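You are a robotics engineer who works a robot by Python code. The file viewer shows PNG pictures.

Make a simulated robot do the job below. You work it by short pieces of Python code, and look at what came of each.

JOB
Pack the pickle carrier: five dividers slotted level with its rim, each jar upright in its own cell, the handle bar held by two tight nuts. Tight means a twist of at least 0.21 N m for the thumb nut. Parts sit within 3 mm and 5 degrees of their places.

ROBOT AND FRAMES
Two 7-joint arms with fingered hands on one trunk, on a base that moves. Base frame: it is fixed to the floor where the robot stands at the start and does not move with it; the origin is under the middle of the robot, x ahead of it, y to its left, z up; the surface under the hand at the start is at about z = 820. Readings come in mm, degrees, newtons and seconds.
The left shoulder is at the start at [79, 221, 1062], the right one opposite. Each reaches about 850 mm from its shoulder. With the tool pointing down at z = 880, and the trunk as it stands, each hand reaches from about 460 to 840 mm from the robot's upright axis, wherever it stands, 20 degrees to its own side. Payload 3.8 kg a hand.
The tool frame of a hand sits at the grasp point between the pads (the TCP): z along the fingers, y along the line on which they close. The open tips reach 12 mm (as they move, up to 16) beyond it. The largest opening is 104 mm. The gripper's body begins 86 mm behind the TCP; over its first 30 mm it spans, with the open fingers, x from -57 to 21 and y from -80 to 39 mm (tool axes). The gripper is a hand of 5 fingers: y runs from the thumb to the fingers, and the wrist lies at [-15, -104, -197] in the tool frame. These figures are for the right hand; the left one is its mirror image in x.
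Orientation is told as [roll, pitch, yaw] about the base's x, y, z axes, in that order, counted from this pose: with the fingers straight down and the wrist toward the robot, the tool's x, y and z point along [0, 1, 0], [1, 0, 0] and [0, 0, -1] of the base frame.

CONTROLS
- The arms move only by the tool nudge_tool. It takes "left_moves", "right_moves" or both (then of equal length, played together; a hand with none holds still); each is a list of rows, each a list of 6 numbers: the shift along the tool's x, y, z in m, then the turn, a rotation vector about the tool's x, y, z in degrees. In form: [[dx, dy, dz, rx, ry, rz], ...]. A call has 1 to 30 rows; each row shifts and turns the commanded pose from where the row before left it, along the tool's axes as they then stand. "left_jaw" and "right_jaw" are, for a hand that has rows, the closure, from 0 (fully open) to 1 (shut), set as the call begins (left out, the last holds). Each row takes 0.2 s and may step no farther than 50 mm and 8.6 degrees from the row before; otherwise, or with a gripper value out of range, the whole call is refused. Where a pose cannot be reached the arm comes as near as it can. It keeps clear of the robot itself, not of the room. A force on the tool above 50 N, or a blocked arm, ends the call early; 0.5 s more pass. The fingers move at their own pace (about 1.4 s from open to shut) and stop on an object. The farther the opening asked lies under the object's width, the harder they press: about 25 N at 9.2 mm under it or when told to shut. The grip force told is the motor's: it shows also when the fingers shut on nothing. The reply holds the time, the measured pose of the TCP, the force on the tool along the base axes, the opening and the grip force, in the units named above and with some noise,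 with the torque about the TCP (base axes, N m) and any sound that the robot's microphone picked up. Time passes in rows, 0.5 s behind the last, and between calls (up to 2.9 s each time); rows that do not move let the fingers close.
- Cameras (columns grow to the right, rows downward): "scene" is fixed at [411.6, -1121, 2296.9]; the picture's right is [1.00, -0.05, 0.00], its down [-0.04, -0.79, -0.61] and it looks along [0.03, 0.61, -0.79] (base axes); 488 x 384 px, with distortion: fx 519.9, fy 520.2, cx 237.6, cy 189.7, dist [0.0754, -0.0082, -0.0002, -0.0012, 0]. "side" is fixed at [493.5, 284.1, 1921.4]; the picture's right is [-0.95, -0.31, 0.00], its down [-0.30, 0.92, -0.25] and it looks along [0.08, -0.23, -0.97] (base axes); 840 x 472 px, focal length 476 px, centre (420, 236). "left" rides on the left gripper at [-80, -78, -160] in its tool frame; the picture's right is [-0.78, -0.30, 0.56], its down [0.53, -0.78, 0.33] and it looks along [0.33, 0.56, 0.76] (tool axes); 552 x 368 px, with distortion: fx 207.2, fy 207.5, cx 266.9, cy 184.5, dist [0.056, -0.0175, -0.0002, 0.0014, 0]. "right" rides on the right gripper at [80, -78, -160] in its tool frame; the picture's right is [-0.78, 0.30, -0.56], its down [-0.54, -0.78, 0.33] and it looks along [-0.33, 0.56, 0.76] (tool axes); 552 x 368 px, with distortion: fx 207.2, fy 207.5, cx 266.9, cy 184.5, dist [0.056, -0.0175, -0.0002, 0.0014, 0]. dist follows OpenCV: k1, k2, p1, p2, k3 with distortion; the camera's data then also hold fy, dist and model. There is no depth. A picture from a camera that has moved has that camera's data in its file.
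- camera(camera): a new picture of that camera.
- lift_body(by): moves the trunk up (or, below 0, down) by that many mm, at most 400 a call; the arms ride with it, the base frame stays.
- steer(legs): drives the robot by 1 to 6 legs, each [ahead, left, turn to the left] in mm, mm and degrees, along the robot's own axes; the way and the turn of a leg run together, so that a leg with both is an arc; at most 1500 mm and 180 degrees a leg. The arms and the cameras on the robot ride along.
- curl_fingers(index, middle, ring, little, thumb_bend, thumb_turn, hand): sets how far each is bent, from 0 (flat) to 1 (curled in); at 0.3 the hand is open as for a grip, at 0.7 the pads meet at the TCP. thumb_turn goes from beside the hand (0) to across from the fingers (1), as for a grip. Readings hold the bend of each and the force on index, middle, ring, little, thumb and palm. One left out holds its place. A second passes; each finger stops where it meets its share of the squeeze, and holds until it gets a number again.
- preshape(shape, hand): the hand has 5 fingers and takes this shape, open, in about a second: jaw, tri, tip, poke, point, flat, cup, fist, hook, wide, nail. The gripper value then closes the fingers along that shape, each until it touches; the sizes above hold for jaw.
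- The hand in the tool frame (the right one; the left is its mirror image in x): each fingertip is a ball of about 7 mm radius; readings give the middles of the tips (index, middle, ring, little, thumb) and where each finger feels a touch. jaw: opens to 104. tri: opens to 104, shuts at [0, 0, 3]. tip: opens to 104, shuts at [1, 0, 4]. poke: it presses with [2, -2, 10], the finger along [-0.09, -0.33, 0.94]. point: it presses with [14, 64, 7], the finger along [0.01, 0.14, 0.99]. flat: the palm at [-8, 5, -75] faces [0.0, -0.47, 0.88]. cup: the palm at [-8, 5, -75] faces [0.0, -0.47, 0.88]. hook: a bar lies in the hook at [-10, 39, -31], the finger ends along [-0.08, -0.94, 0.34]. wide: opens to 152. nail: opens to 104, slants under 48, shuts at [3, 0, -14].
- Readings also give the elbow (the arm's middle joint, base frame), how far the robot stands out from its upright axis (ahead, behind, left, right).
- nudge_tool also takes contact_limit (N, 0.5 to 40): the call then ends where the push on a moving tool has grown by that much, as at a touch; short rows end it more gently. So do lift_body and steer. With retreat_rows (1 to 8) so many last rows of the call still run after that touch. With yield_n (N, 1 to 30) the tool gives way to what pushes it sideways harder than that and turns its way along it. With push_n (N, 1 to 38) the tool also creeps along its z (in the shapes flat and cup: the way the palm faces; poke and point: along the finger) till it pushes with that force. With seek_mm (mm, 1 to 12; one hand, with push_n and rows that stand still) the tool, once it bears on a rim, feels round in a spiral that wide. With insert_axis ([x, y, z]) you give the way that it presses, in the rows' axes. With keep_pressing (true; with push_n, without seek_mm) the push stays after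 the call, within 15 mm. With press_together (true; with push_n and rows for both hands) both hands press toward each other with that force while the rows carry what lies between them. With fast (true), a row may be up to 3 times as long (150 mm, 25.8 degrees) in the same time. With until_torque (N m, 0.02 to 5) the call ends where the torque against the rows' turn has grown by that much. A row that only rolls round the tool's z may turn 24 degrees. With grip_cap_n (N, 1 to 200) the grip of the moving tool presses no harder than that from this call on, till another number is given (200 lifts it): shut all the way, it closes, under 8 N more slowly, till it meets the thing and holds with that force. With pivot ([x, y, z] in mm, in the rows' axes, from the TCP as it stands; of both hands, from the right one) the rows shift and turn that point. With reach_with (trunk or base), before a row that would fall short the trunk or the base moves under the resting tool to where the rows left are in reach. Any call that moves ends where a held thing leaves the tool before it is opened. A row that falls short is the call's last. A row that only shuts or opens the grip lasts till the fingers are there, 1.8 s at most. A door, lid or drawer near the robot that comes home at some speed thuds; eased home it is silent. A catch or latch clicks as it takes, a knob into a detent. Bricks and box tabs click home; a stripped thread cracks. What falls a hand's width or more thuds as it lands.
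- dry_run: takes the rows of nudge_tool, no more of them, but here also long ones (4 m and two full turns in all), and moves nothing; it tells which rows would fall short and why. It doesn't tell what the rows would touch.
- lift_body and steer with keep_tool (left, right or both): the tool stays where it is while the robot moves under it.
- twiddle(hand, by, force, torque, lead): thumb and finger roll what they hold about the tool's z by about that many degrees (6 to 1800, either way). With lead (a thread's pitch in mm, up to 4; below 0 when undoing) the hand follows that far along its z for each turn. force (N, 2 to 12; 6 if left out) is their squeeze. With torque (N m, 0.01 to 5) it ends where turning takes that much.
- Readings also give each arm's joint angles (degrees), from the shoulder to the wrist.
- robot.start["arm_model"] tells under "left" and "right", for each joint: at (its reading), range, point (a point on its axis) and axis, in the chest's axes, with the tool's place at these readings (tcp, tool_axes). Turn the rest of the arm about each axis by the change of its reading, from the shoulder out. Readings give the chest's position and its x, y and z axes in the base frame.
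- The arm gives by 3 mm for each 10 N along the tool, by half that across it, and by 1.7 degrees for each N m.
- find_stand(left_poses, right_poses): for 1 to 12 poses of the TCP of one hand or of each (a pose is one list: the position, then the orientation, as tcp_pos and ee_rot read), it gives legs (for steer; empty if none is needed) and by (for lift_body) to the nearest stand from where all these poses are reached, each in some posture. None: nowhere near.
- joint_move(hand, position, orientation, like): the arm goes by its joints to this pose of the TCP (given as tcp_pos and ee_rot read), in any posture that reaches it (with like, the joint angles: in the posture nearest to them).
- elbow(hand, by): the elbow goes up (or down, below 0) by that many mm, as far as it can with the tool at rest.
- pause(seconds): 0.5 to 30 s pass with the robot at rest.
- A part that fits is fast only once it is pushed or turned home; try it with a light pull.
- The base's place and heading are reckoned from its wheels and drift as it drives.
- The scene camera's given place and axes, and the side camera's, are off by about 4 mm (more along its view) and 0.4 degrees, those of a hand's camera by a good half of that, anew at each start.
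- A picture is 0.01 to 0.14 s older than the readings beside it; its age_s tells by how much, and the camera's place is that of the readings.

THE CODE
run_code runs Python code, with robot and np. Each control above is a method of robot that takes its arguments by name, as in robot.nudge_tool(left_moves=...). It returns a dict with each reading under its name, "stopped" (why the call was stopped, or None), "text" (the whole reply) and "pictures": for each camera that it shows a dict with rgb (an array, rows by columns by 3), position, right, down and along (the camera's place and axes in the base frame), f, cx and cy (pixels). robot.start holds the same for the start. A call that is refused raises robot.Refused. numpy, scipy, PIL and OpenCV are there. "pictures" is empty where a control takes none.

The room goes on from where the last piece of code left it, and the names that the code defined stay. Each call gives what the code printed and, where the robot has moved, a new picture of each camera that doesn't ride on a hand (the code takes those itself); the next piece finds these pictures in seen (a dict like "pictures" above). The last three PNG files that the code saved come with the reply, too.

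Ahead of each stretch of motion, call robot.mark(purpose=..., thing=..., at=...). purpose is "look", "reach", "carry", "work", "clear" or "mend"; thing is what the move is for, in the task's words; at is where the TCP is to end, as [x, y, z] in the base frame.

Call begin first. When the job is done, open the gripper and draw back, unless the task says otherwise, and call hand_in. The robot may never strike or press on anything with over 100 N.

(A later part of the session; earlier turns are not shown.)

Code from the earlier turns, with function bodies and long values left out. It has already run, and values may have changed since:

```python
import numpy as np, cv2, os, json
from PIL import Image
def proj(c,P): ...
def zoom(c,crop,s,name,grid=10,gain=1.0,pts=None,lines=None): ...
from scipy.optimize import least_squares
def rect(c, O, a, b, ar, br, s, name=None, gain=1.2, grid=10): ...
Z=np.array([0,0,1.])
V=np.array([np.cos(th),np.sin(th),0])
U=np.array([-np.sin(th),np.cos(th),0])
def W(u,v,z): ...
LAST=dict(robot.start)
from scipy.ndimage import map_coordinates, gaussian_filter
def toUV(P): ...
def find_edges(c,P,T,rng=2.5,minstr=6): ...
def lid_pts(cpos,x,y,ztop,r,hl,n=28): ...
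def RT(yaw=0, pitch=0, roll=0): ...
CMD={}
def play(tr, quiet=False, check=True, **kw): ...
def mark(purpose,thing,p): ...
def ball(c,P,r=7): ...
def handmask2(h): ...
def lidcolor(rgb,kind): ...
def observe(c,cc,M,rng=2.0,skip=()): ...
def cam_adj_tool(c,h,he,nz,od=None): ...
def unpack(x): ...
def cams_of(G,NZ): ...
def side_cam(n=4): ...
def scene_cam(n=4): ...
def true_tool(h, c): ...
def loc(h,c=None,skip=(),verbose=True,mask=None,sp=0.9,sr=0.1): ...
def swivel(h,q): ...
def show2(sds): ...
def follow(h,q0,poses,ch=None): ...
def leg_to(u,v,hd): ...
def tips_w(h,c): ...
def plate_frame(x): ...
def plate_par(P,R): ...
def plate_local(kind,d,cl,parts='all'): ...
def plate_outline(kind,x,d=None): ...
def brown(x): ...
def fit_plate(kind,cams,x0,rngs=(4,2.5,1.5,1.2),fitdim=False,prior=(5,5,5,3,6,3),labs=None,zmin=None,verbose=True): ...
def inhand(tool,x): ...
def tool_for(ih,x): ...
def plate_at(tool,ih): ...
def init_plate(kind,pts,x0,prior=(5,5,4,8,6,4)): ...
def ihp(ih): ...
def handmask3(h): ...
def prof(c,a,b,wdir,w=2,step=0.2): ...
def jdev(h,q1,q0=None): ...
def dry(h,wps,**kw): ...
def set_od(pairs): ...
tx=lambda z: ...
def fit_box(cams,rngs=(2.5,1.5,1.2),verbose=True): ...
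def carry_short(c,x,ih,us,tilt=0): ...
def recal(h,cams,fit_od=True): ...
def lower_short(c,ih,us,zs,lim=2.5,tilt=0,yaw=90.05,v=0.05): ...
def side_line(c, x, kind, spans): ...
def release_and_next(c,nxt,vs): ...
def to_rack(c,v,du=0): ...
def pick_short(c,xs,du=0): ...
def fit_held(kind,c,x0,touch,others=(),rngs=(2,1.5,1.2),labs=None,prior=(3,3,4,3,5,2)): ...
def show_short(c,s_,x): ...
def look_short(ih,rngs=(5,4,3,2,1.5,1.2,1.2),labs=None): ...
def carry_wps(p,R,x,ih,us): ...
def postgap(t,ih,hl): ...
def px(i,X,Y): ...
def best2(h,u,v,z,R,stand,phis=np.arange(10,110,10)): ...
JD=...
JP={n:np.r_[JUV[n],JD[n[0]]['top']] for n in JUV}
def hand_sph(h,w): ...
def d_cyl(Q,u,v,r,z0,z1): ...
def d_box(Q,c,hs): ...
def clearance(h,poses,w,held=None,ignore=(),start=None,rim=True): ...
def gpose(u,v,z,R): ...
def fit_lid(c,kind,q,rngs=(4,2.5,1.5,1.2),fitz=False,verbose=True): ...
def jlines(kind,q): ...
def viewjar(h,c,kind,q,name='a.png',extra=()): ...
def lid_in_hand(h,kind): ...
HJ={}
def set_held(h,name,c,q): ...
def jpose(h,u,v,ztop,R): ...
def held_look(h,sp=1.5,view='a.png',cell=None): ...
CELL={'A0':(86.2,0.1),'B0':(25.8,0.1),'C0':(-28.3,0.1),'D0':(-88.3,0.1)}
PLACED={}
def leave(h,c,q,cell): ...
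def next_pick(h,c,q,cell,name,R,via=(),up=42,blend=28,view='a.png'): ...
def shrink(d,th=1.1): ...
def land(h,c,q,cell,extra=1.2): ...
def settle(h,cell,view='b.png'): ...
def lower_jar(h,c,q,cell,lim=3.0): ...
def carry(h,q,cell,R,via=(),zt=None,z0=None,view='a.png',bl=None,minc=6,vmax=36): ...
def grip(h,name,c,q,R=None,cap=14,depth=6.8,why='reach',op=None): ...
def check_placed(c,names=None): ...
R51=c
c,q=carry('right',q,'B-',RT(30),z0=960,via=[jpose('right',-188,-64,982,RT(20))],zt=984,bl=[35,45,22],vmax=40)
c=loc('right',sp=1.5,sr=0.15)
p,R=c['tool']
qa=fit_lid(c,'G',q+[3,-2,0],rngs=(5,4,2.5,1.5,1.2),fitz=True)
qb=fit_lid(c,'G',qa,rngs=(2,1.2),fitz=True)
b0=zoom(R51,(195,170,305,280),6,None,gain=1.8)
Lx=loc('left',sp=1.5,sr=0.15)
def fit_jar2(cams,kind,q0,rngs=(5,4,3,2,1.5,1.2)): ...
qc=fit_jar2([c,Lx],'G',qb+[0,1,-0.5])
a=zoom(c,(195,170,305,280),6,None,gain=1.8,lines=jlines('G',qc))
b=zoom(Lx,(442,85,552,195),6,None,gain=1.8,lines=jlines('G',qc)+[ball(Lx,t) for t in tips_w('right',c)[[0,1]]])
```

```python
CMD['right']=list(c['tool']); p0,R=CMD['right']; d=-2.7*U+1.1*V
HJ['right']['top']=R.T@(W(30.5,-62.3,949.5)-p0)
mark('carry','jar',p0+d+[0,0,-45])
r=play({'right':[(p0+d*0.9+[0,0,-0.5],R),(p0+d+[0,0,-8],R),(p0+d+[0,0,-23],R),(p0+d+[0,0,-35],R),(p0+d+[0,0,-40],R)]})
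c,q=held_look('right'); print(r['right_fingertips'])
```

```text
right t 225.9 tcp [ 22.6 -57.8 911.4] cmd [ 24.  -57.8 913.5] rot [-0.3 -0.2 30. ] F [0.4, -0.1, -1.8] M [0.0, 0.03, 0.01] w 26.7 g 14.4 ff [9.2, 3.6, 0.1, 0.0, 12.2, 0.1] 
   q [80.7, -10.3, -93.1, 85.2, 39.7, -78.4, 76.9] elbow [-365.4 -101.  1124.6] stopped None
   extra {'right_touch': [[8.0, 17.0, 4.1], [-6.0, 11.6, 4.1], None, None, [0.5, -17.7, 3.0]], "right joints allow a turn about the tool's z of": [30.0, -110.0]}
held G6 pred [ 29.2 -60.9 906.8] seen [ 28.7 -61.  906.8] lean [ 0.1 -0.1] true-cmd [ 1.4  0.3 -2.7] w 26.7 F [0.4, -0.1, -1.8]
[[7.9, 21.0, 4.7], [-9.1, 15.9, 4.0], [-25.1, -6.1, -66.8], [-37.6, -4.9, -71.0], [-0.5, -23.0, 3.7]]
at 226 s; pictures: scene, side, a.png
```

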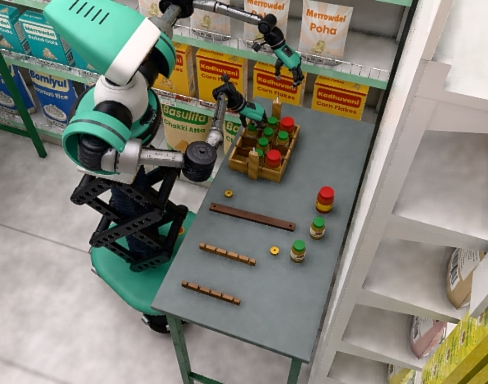

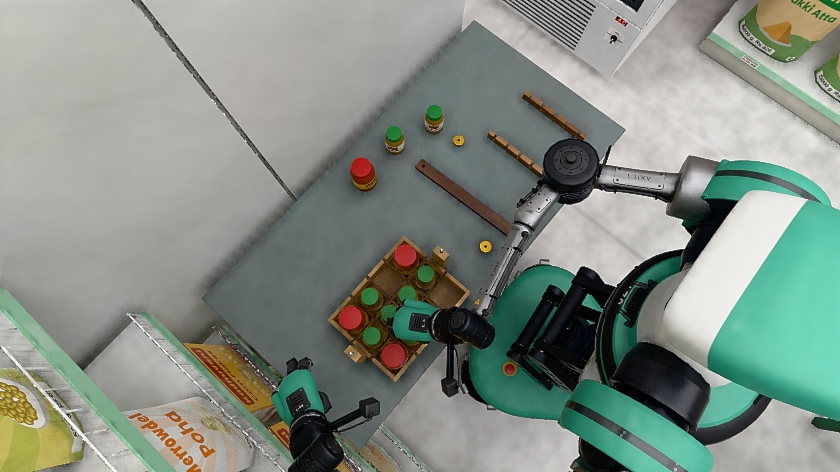

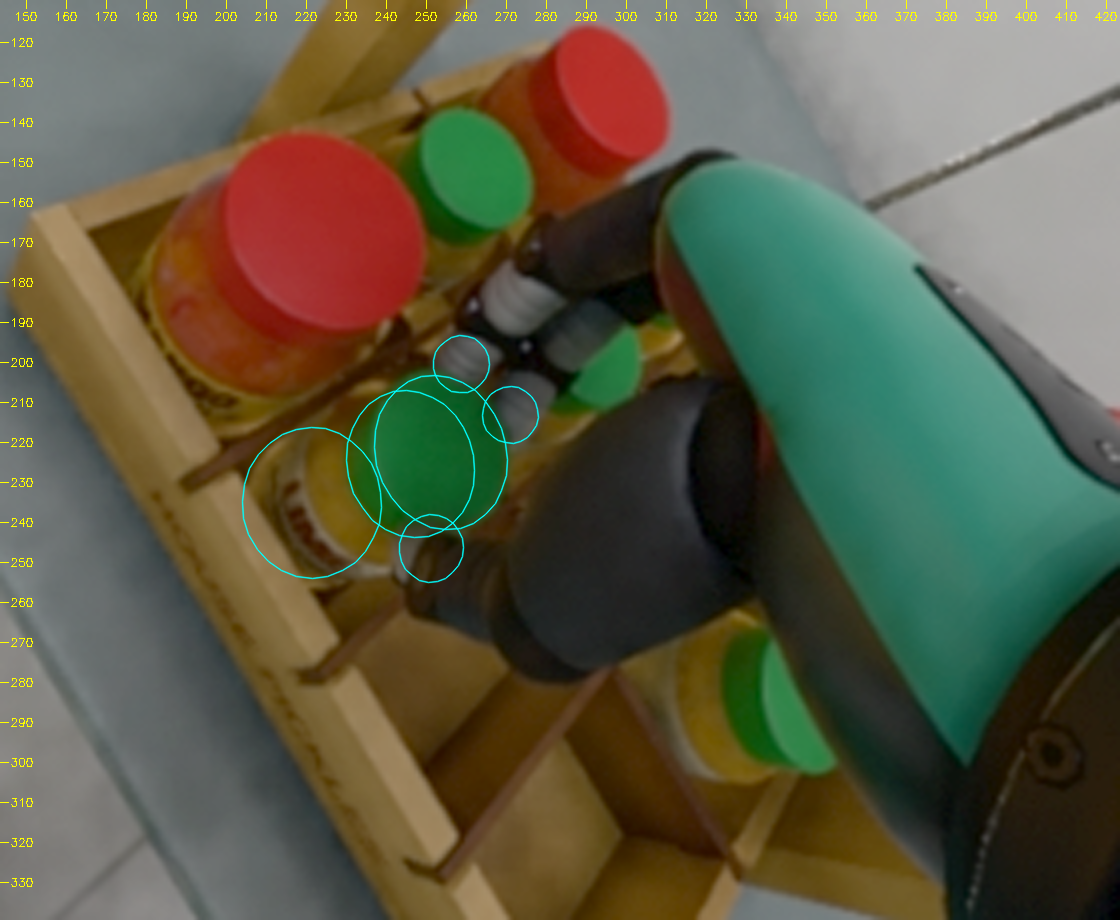

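```python
CMD['right']=list(c['tool']); p0,R=CMD['right']; d=-1.3*U+0.3*V
mark('carry','jar',p0+d+[0,0,-4])
r=play({'right':[(p0+d*a+[0,0,-z],R) for a,z in((.7,1),(1,2.5),(1,4),(1,5.2),(1,6.4),(1,7.5))]},contact_limit=2.5)
c=loc('right',sp=1.5,sr=0.15); Lx=loc('left',sp=1.5,sr=0.15); q=fit_jar2([c,Lx],'G',np.r_[27,-61,905]); print(q)
a=zoom(c,(195,170,305,280),6,None,gain=1.8,lines=jlines('G',q)); b=zoom(Lx,(442,85,552,195),6,None,gain=1.8,lines=jlines('G',q))
Image.fromarray(np.hstack([a,b])).save('a.png')
```

```text
right t 227.5 tcp [ 21.6 -55.8 908.3] cmd [ 22.3 -57.  907.5] rot [-0.3 -0.2 30. ] F [-0.2, -0.1, 1.0] M [0.01, -0.01, 0.03] w 26.3 g 14.3 ff [9.5, 3.1, 0.0, 0.0, 12.5, 0.1] 
   q [77.4, -9.8, -91.2, 85.4, 36.7, -79.6, 75.0] elbow [-370.4 -102.7 1114.4] stopped stopped in row 5 (right hand): the force on the tool changed by as much as was asked; the commanded pose now lies on the row's line, as far along as the tool got
   extra {'right_touch': [[8.6, 17.4, 3.9], [-6.4, 12.2, 3.9], None, None, [0.9, -18.4, 2.6]], "right joints allow a turn about the tool's z of": [30.0, -110.0], 'stopped in row 5 (right hand)': "the force on the tool changed by as much as was asked; the commanded pose now lies on the row's line, as far along as the tool got"}
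right n 70 nz [-0.22  0.49  0.1   0.01  0.04 -0.01] true tcp [ 23.6 -57.1 907.6] [-0.1  -0.1  30.01] cmd [ 22.3 -57.  907.5] [-0.11 -0.13 30.04] true-cmd [ 1.4 -0.1  0. ]
left n 74 nz [-0.6   0.06 -0.16  0.01  0.03 -0.06] true tcp [217.9   8.7 987.7] [  0.01  -0.35 -14.67] cmd [217.2   8.5 988.9] [  0.01  -0.32 -14.72] true-cmd [ 0.7  0.1 -1.2]
[55, 24]
[ 27.29755706 -61.89668454 906.3125175 ]
at 228 s; pictures: scene, side, a.png
```

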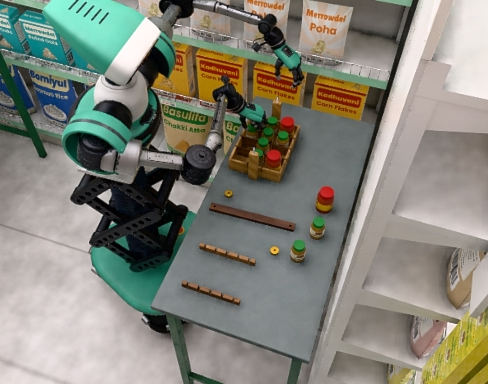

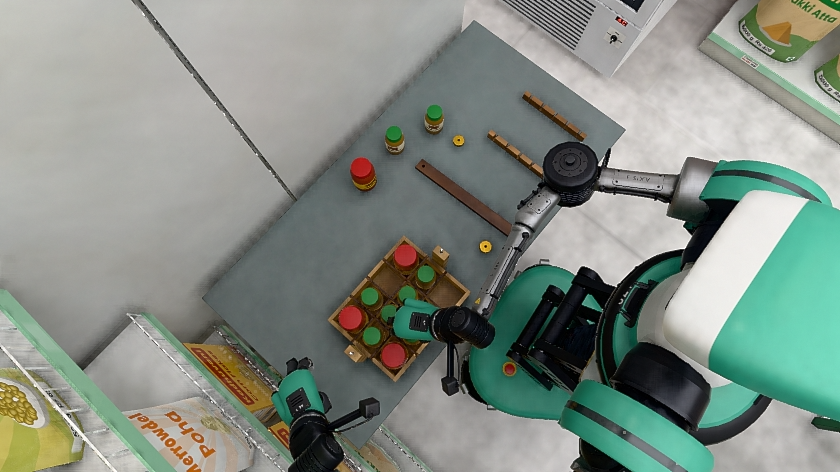

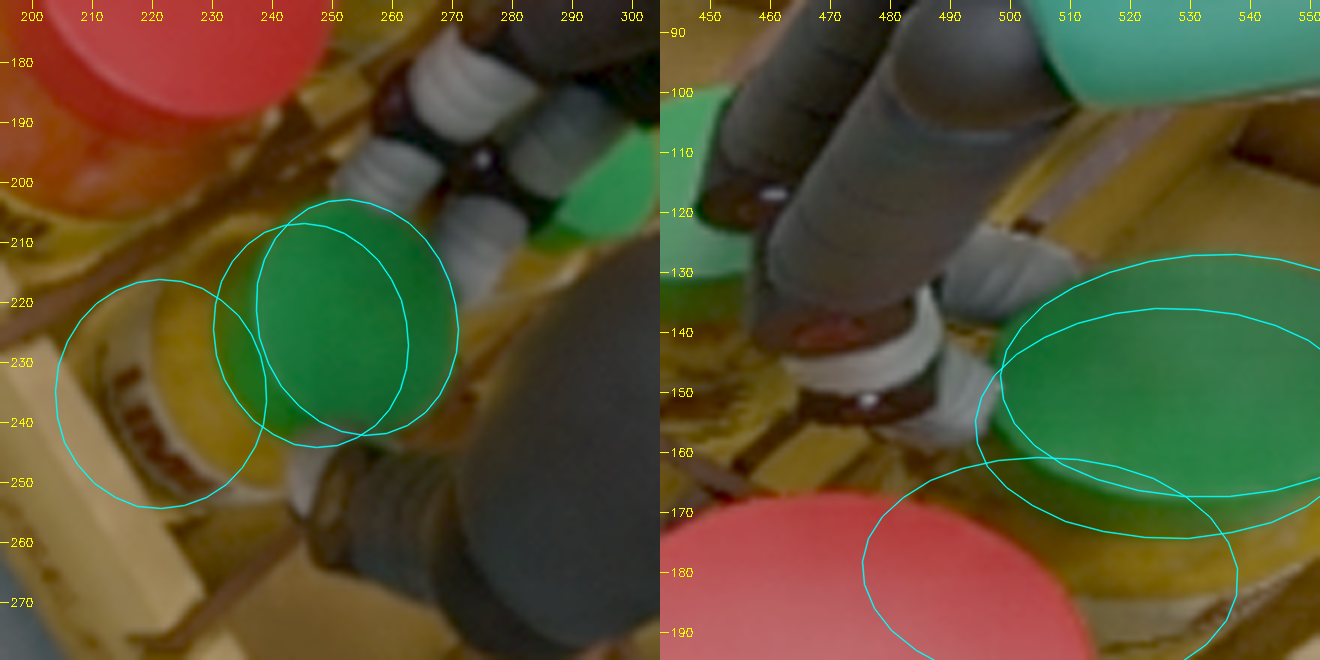

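```python
q[2]=904.8
c,q=next_pick('right',c,q,'B-','G2',RT(10),via=[(W(-60,55,975),RT(22))],up=55,blend=35)
Lx=loc('left',sp=1.5,sr=0.15); check_placed(Lx,['G6','G3','G7','R4'])
zoom(Lx,(340,20,552,260),4,'b.png',gain=1.6,lines=sum([jlines(n[0],JP[n])[:1] for n in PLACED.values()],[]))
```

```text
14 [('hand-G2', 14.6), ('hand-G7', 16.0), ('hand-G6', 16.2), ('hand-R4', 17.8)] first [ 23.6 -57.1 928.8]
open 45.4 [0.0, 0.6, 0.0, 0.0, 0.1, 0.1] [-1.6, 0.2, 0.0]
t 232.3 None elbow [-535.8  -80.6 1135.6] q [ 81.  23. -80.  61.  54. -58.  41.]
right n 48 nz [-0.27 -0.64 -0.56 -0.06  0.03  0.04] true tcp [-297.7  279.   917.6] [0.22 0.16 9.97] cmd [-295.1  277.8  916. ] [ 0.  0. 10.] true-cmd [-2.6  1.2  1.6]
lid [-295.3  277.5  894.7] off [-0.1 -0.3  0. ] n 67
left n 74 nz [-0.66  0.01 -0.18  0.02  0.04 -0.06] true tcp [217.7   8.7 988.2] [  0.05  -0.35 -14.66] cmd [217.2   8.5 988.9] [  0.01  -0.32 -14.72] true-cmd [ 0.5  0.1 -0.7]
B0 G7 [0.7 1.9] | A- R4 [-1.5 -0.8] | C0 G3 [0.3 0.3] | B- G6 [ 0.8 -1.4] |
at 232 s; pictures: scene, side, a.png, b.png
```

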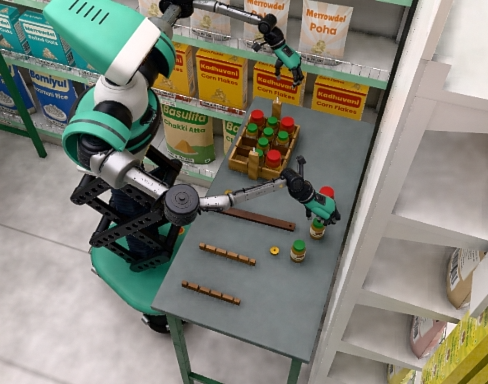

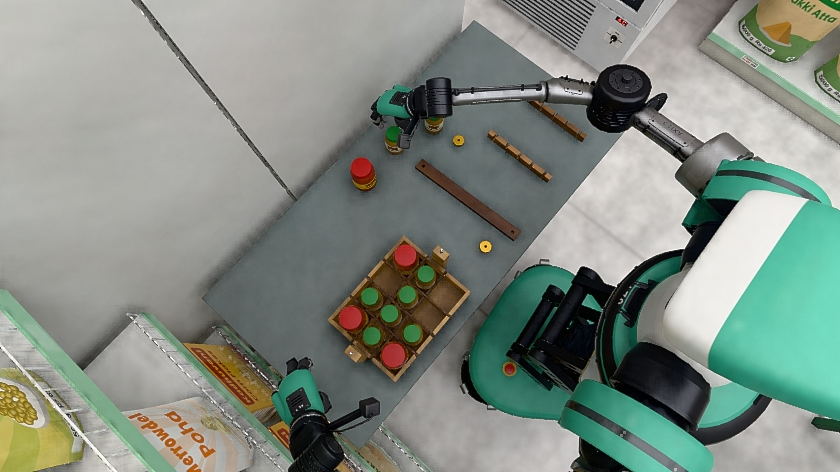

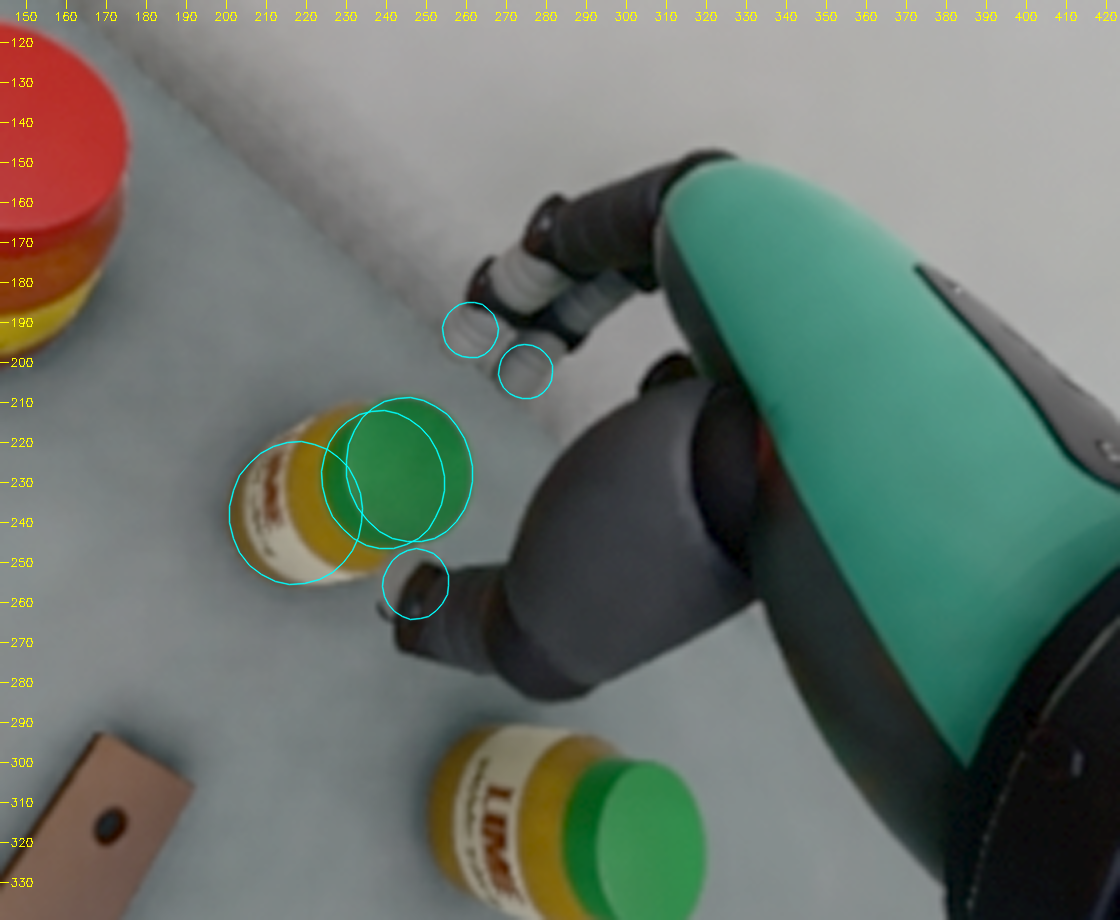

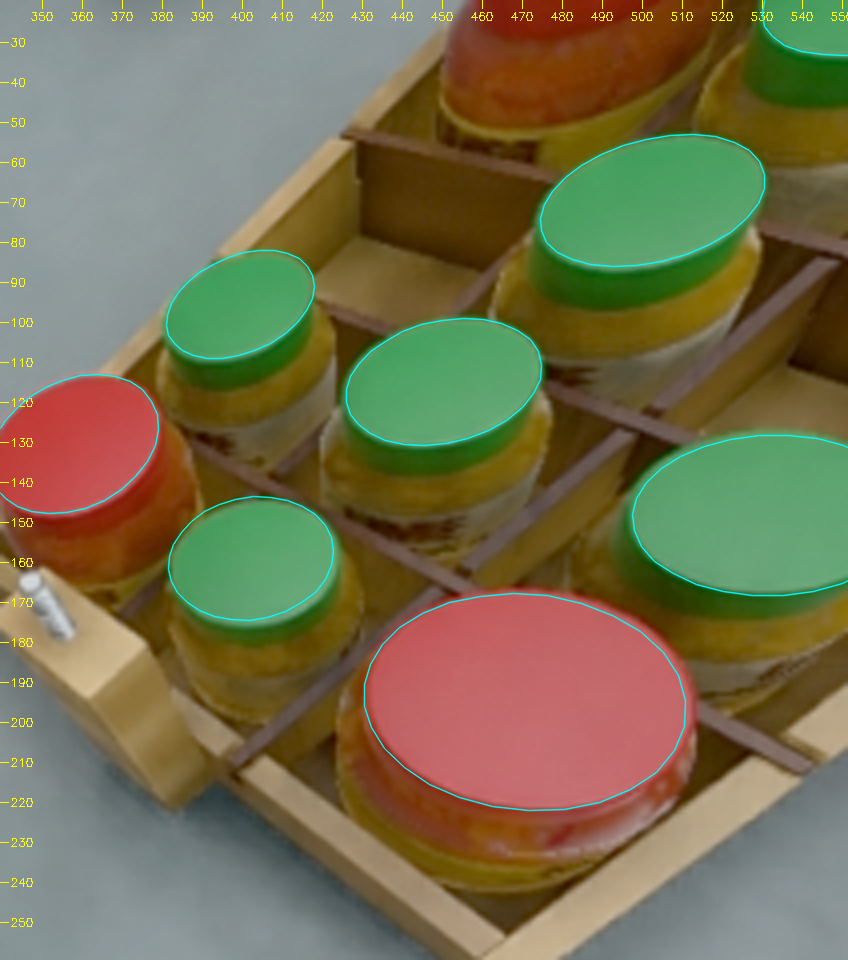

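```python
R55=c
c,q=grip('right','G2',c,q+[0.6,0.8,0],cap=12,depth=8.0); R56=c; viewjar('right',c,'G',q); print(LAST['right_fingertips'])
```

```text
grip G2 w 30.1 g 8.6 ff [4.9, 2.9, 0.0, 0.0, 8.1, 0.1] F [-0.1, 0.1, 0.1] [0.19, -0.12, -0.2] touch [[6.5, 16.0, 4.3], [-6.0, 15.6, 4.4], None, None, [0.1, -19.6, 3.5]] None
lid [-295.4  276.5  894.7] off [-0.7 -1.8 -0. ] n 53
lid top in tool [ 0.1 -1.6 -3.9] tip r [23.1 23.6 23.6] tip z [-8.2 -6.1 -7.5]
[[8.7, 19.9, 4.3], [-7.9, 20.7, 2.2], [-24.4, -7.6, -60.9], [-35.7, -8.2, -67.2], [0.1, -25.1, 3.7]]
at 235 s; pictures: scene, side, a.png
```

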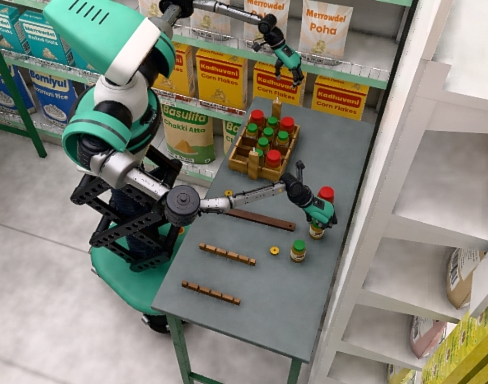

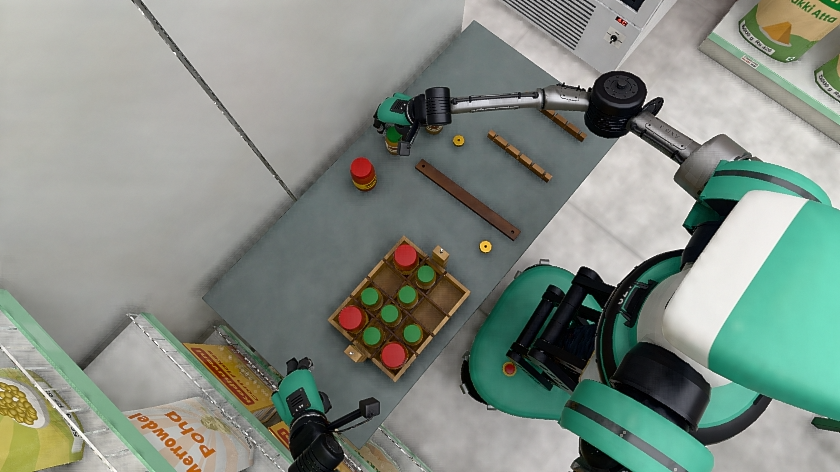

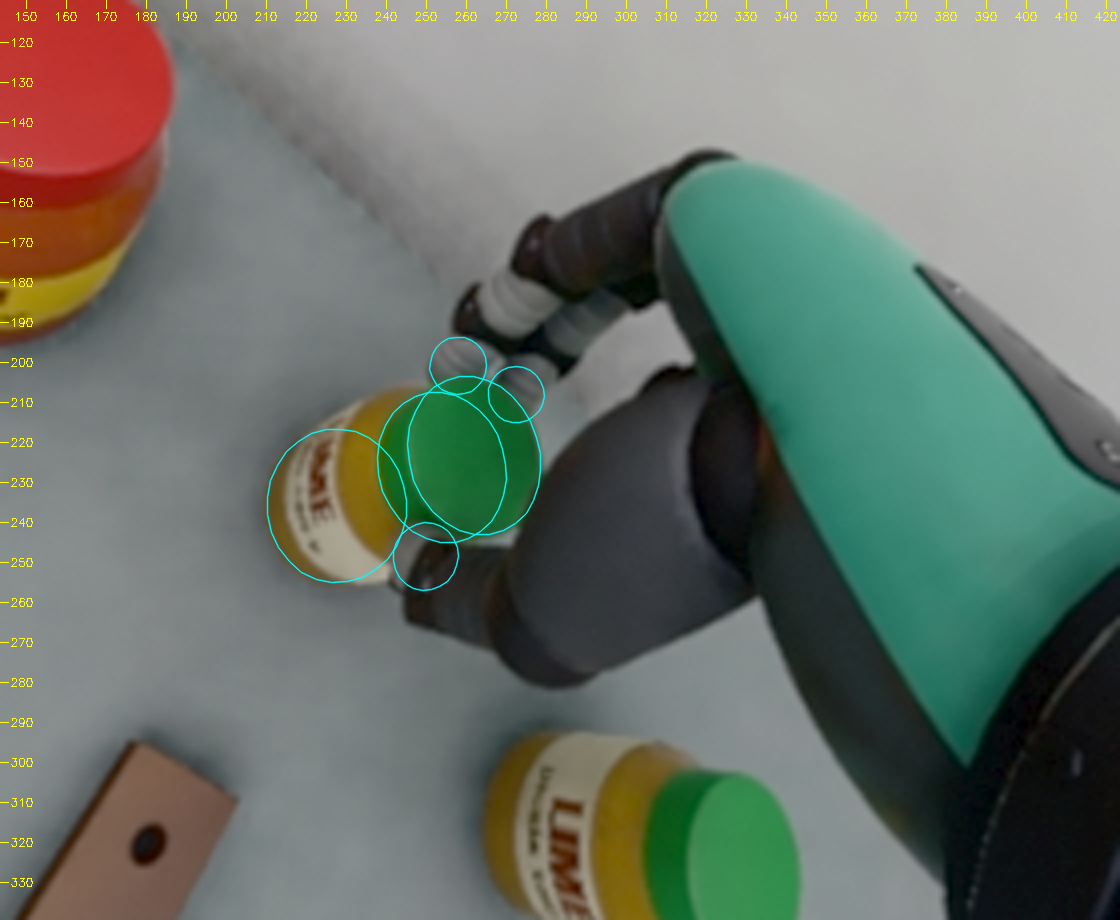

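```python
def held_look(h,sp=1.5,view='a.png',cell=None):
    k=HJ[h]['name'][0]; c=loc(h,sp=sp,sr=0.15,verbose=False); p,R=c['tool']; q=toUV(p+R@HJ[h]['top'])[0]
    q2=fit_lid(c,k,q,rngs=(5,3.5,2.5,1.5,1.2),verbose=False); up=R@HJ[h]['up']
    print('held',HJ[h]['name'],'pred',np.round(q,1),'seen',np.round(q2,1),'lean',np.round(np.degrees([up@U,up@V]),1),'true-cmd',np.round(toUV(p)[0]-toUV(CMD[h][0])[0],1),'w',LAST[h+'_grip_width'],'F',LAST[h+'_wrist_force'],'ff',LAST[h+'_finger forces'])
    if view: viewjar(h,c,k,q2,view)
    CAMS.append(c); return c,q2
CAMS=[]
c,q=carry('right',q,'C+',RT(22),z0=930,via=[jpose('right',-228,182,960,RT(14)),jpose('right',-45,135,982,RT(21))],zt=982,bl=[22,50,40,20],vmax=36)
```

```text
15 [('jar-rim', 9.0), ('jar-R2', 9.6), ('jar-G5', 10.8), ('jar-G3', 15.9)]
placed [('hand-G3', 7.4), ('hand-G5', 15.6), ('hand-R2', 19.7), ('hand-G4', 29.1)]
t 238.7 None elbow [-410.5  -80.2 1151.3] q [ 85.  -2. -88.  78.  46. -75.  68.] ff [6.4, 4.6, 0.0, 0.0, 10.8, 0.1]
held G2 pred [-29.2  62.2 953. ] seen [-29.3  62.4 953. ] lean [ 0.1 -0. ] true-cmd [-1.   1.9 -2.1] w 29.7 F [0.7, -0.2, -1.3] ff [6.4, 4.6, 0.0, 0.0, 10.8, 0.1]
at 239 s; pictures: scene, side, a.png
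```

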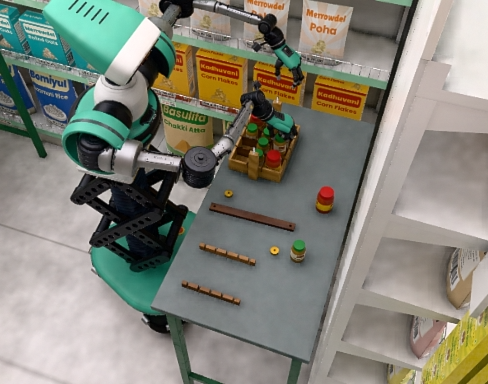

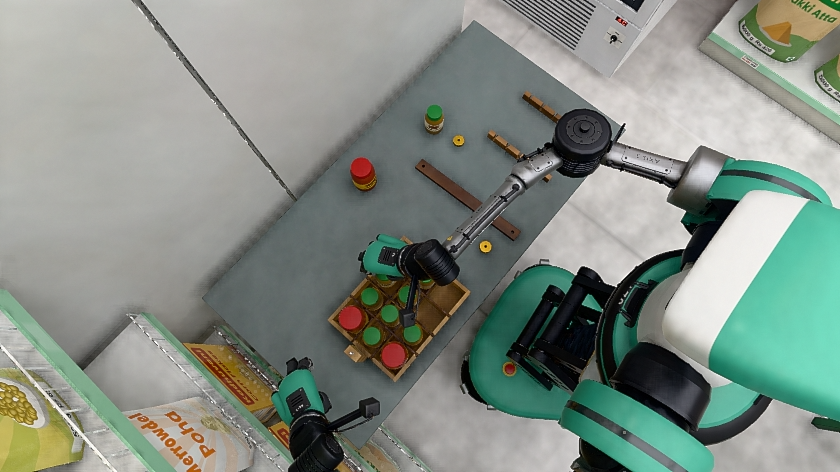

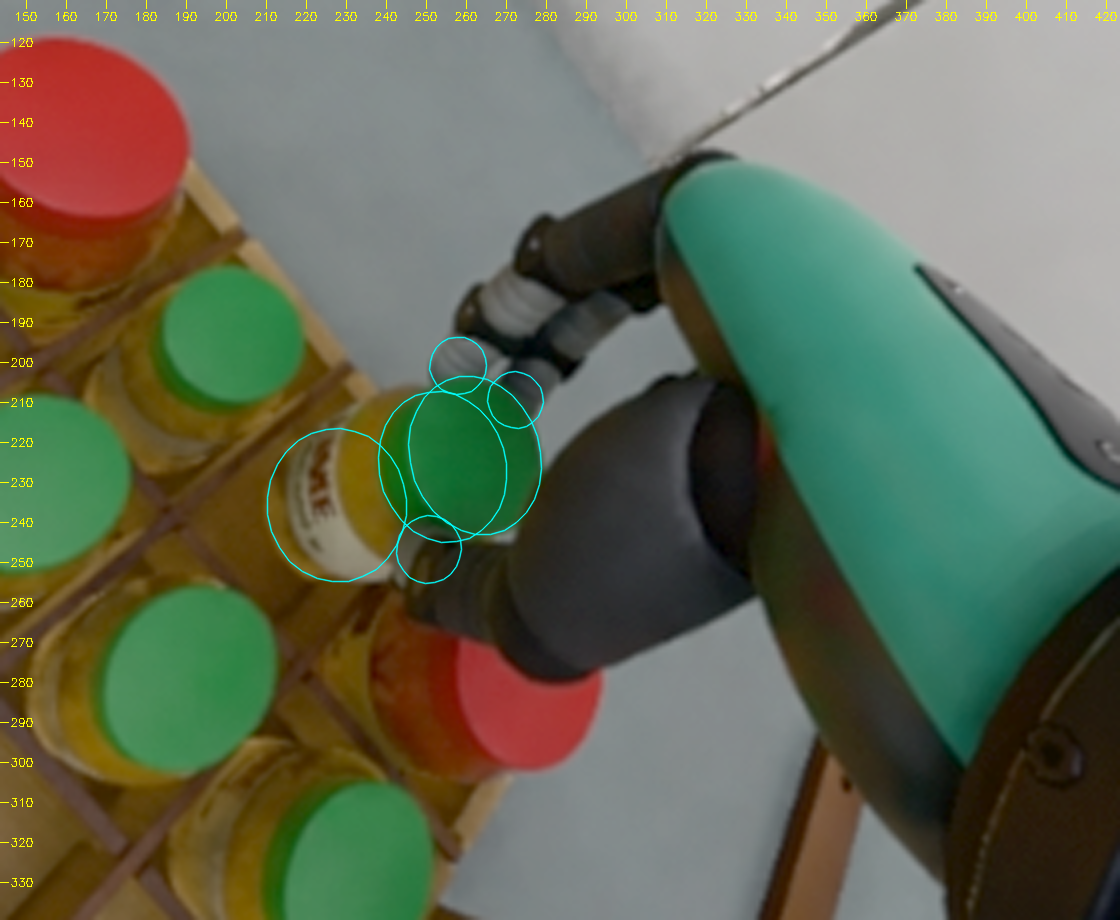

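```python
r=lower_jar('right',c,q,'C+')
c,q,e,dz=settle('right','C+')
```

```text
corr [  1.   -2.1 -48.2]
t 242.3 F [-0.9, 0.1, 0.4] stopped stopped in row 9 (right hand): the force on the tool changed by as much as was asked; the commanded pose now lies on the row's line, as far along as the tool got elbow [-405.1  -86.1 1131.5]
held G2 pred [-26.8  59.8 905.1] seen [-27.3  60.3 905.1] lean [0.2 0.1] true-cmd [1.6 0.3 0.1] w 29.2 F [-0.9, 0.1, 0.4] ff [6.1, 5.3, 0.0, 0.0, 11.1, 0.0]
cell C+ err [1. 0.] dz 0.3
at 242 s; pictures: scene, side, b.png
```

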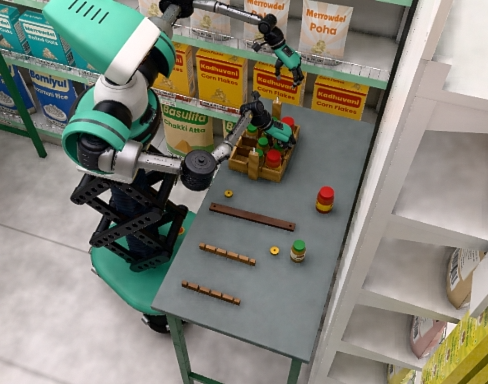

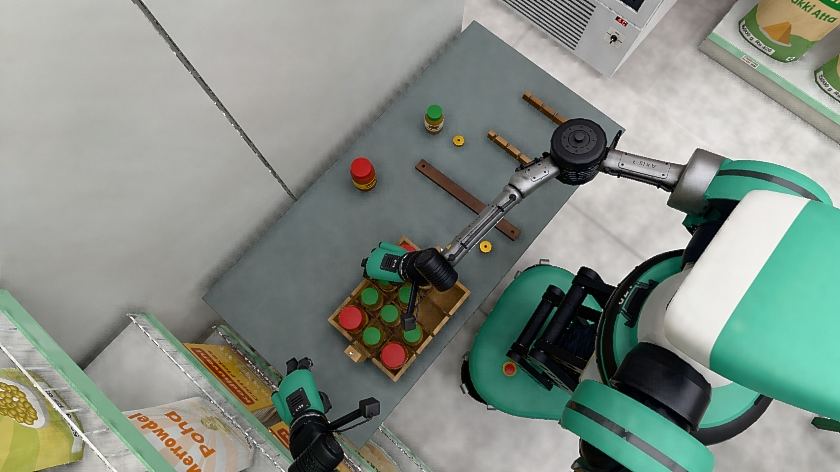

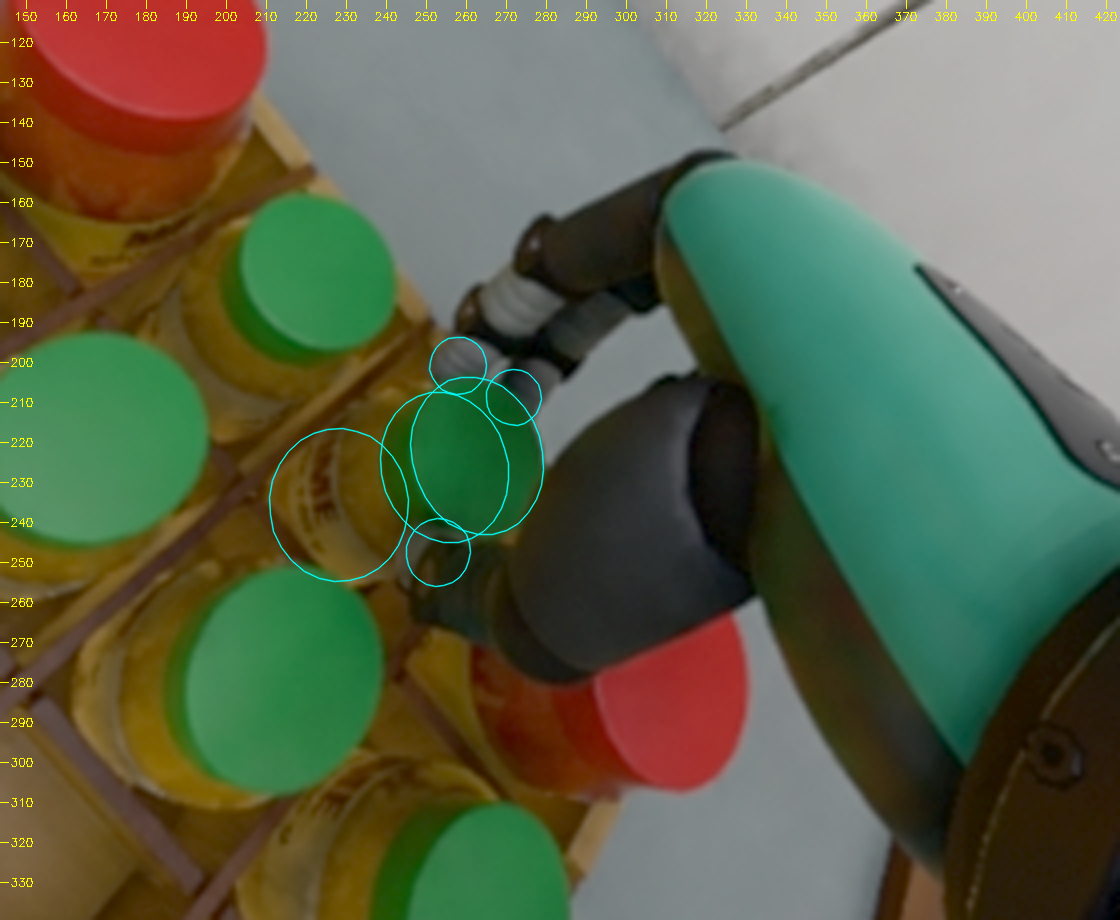

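```python
c,q=next_pick('right',c,q,'C+','G1',RT(8),via=[(W(-130,115,968),RT(18))],up=55,blend=35); R57=c
```

```text
13 [('hand-G2', 10.6), ('hand-G1', 14.6), ('hand-G3', 14.6), ('hand-G5', 20.8)] first [-26.3  61.3 922.2]
open 44.9 [0.0, 0.0, 0.0, 0.0, 0.0, 0.1] [0.2, 0.8, -0.2]
t 246.9 None elbow [-637.1 -119.1 1145. ] q [ 80.  45. -83.  82.  56. -56.  44.]
right n 14 nz [-0.54 -0.4   0.35 -0.01  0.01 -0.  ] true tcp [-404.3  240.7  915.4] [-0.11 -0.06  8.25] cmd [-400.9  241.   916. ] [0. 0. 8.] true-cmd [-3.4 -0.3 -0.6]
lid [-400.9  241.   894.7] off [ 0. -0.  0.] n 67
at 247 s; pictures: scene, side, a.png
```

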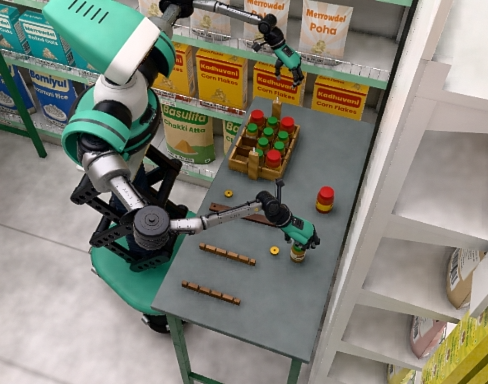

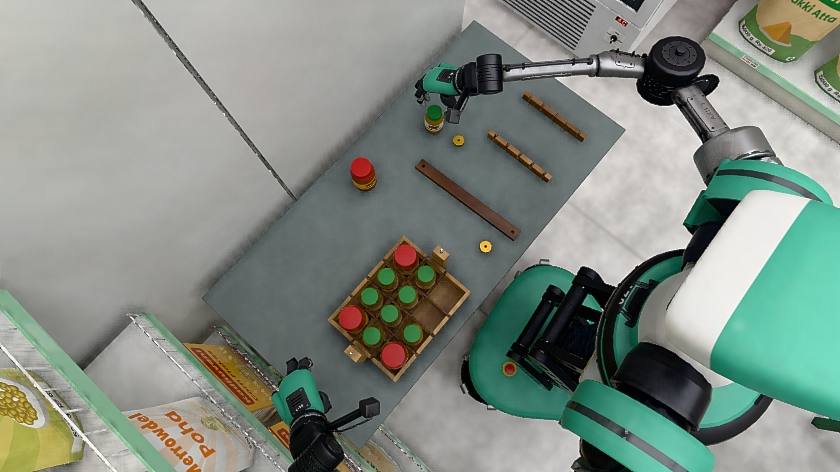

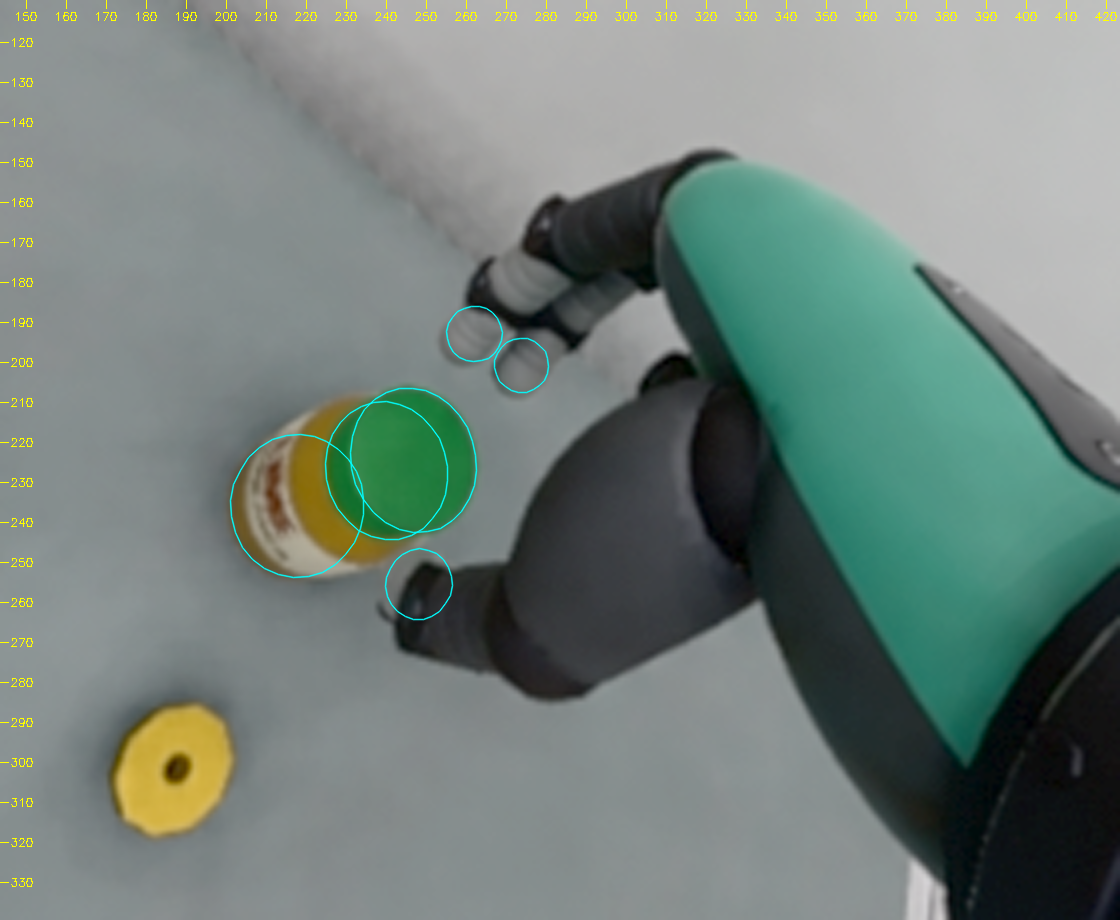

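```python
c,q=grip('right','G1',c,q+[0.6,1.2,0],cap=12,depth=8.0); R58=c
assert abs(HJ['right']['top'][0])<2.5 and -7<HJ['right']['top'][2]<-2.5
c,q=carry('right',q,'C-',RT(25),z0=935,via=[jpose('right',-190,-66,978,RT(18))],zt=982,bl=[25,50,20],vmax=38)
```

```text
grip G1 w 28.7 g 12.4 ff [6.4, 4.9, 0.0, 0.0, 11.6, 0.0] F [-0.3, 0.5, 0.1] [0.11, 0.0, 0.06] touch [[8.2, 15.4, 3.4], [-7.6, 16.1, 3.6], None, None, [-0.5, -19.3, 3.0]] None
lid [-401.   238.6  894.7] off [-0.7 -3.5 -0. ] n 47
lid top in tool [-0.3 -1.9 -5.4] tip r [24.1 24.4 22.1] tip z [-8.8 -8.7 -8.6]
18 [('jar-rim', 9.0), ('jar-G6', 11.6), ('jar-G3', 16.5), ('hand-postR', 16.7)]
placed [('hand-G3', 0.6), ('hand-G6', 14.1), ('hand-G7', 15.2), ('hand-G4', 36.5)]
Traceback (most recent call last):
  File "code134", line 3, in <module>
    c,q=carry('right',q,'C-',RT(25),z0=935,via=[jpose('right',-190,-66,978,RT(18))],zt=982,bl=[25,50,20],vmax=38)
        ~~~~~^^^^^^^^^^^^^^^^^^^^^^^^^^^^^^^^^^^^^^^^^^^^^^^^^^^^^^^^^^^^^^^^^^^^^^^^^^^^^^^^^^^^^^^^^^^^^^^^^^^^
  File "code109", line 6, in carry
    cl=clearance(h,[jpose(h,cu,cv_,FLOOR+H,R)],104*(1-JD[n[0]]['rel'])/2+7,start=t[-1],rim=False,ignore=[n]); print('placed',cl); assert cl[0][1]>2
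                                                                                                                                         ^^^^^^^^^^
AssertionError
at 250 s; pictures: scene, side
```

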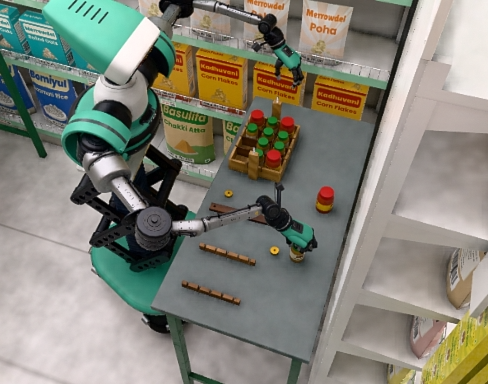

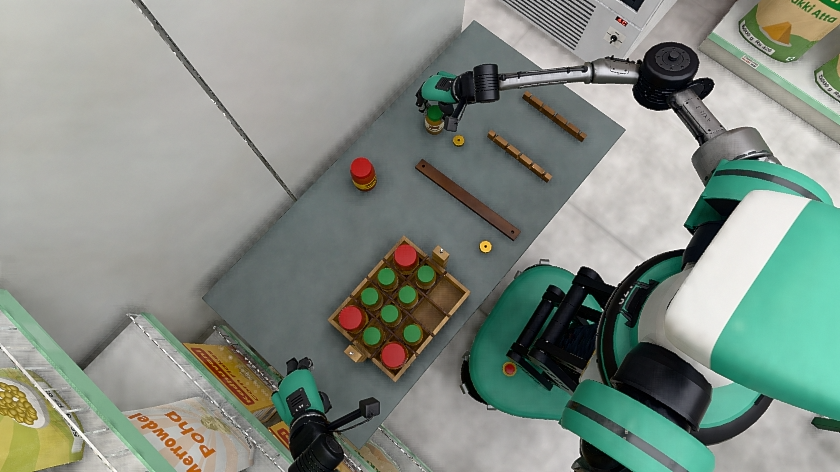

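```python
for y in(35,40,45,50): print(y,clearance('right',[jpose('right',*CELL['C-'],904.8,RT(y))],29.6,start=jpose('right',*CELL['C-'],955,RT(y)),rim=False,ignore=['G1']))
c,q=carry('right',q,'C-',RT(42),z0=935,via=[jpose('right',-190,-66,978,RT(28))],zt=982,bl=[25,50,20],vmax=38)
```

```text
35 [('hand-G3', 3.1), ('hand-G6', 8.7), ('hand-G7', 15.4), ('hand-G4', 36.4)]
40 [('hand-G3', 4.9), ('hand-G6', 6.1), ('hand-G7', 16.4), ('hand-G4', 36.5)]
45 [('hand-G6', 3.8), ('hand-G3', 7.0), ('hand-G7', 15.8), ('hand-G4', 37.0)]
50 [('hand-G6', 1.7), ('hand-G3', 9.3), ('hand-G7', 15.2), ('hand-G4', 37.8)]
18 [('jar-rim', 9.0), ('jar-G6', 11.6), ('jar-G3', 16.5), ('hand-postR', 18.0)]
placed [('hand-G6', 5.1), ('hand-G3', 5.7), ('hand-G7', 16.5), ('hand-G4', 36.7)]
t 253.9 None elbow [-433.6  -76.4 1138.9] q [ 83.   3. -89. 101.  45. -76.  65.] ff [6.4, 4.9, 0.0, 0.0, 11.5, 0.0]
held G1 pred [-25.1 -61.1 957.2] seen [-24.8 -61.3 957.2] lean [-0.   0.1] true-cmd [ 3.2 -1.   2.1] w 27.9 F [-0.2, 0.4, -0.8] ff [6.4, 4.9, 0.0, 0.0, 11.5, 0.0]
at 254 s; pictures: scene, side, a.png
```

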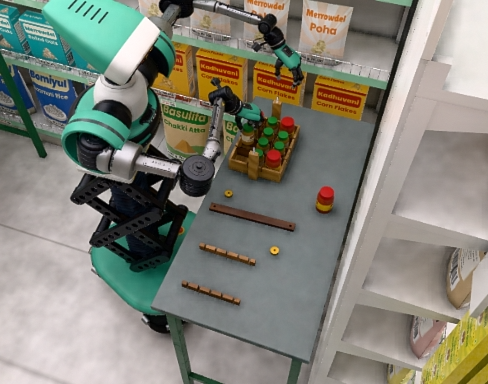

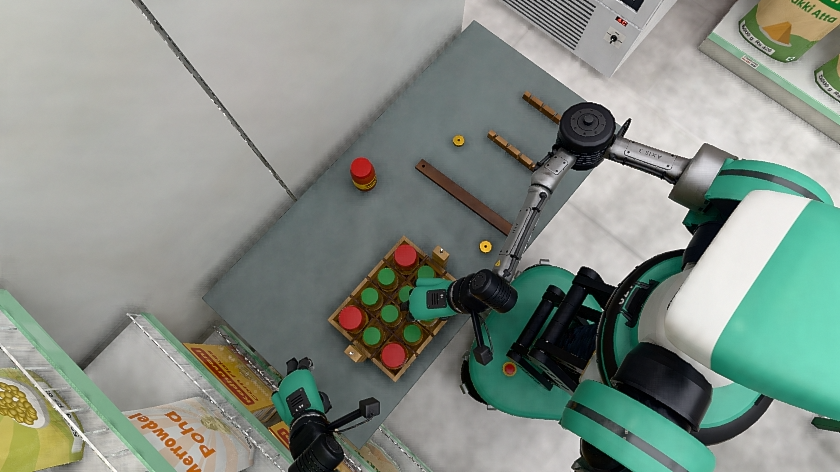

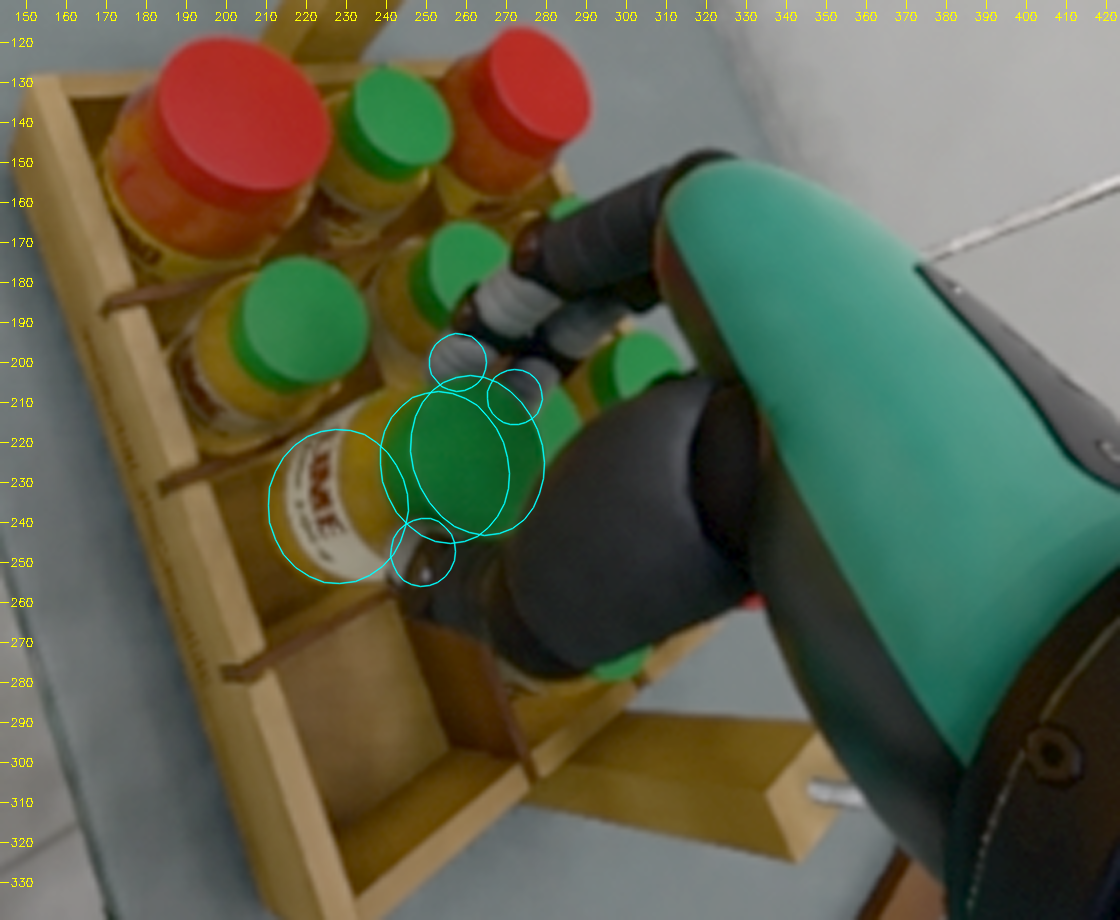

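```python
r=lower_jar('right',c,q+[0.9,-0.3,0],'C-')
c,q,e,dz=settle('right','C-')
rect(CAMS[-2],W(0,-99.4,0),-U,Z,(-130,130),(815,875),5,'a.png',gain=1.8)
```

```text
corr [ -4.4   1.5 -52.4]
t 257.2 F [1.1, 0.2, -1.5] stopped stopped in row 8 (right hand): the force on the tool changed by as much as was asked; the commanded pose now lies on the row's line, as far along as the tool got elbow [-434.6  -80.9 1115.9]
held G1 pred [-28.2 -59.7 905.7] seen [-28.4 -59.4 905.7] lean [-0.1  0. ] true-cmd [ 1.4  0.2 -0.6] w 27.9 F [1.1, 0.2, -1.5] ff [5.9, 5.9, 0.1, 0.0, 11.5, 0.0]
cell C- err [-0.1  0.7] dz 0.9
at 257 s; pictures: scene, side, b.png, a.png
```

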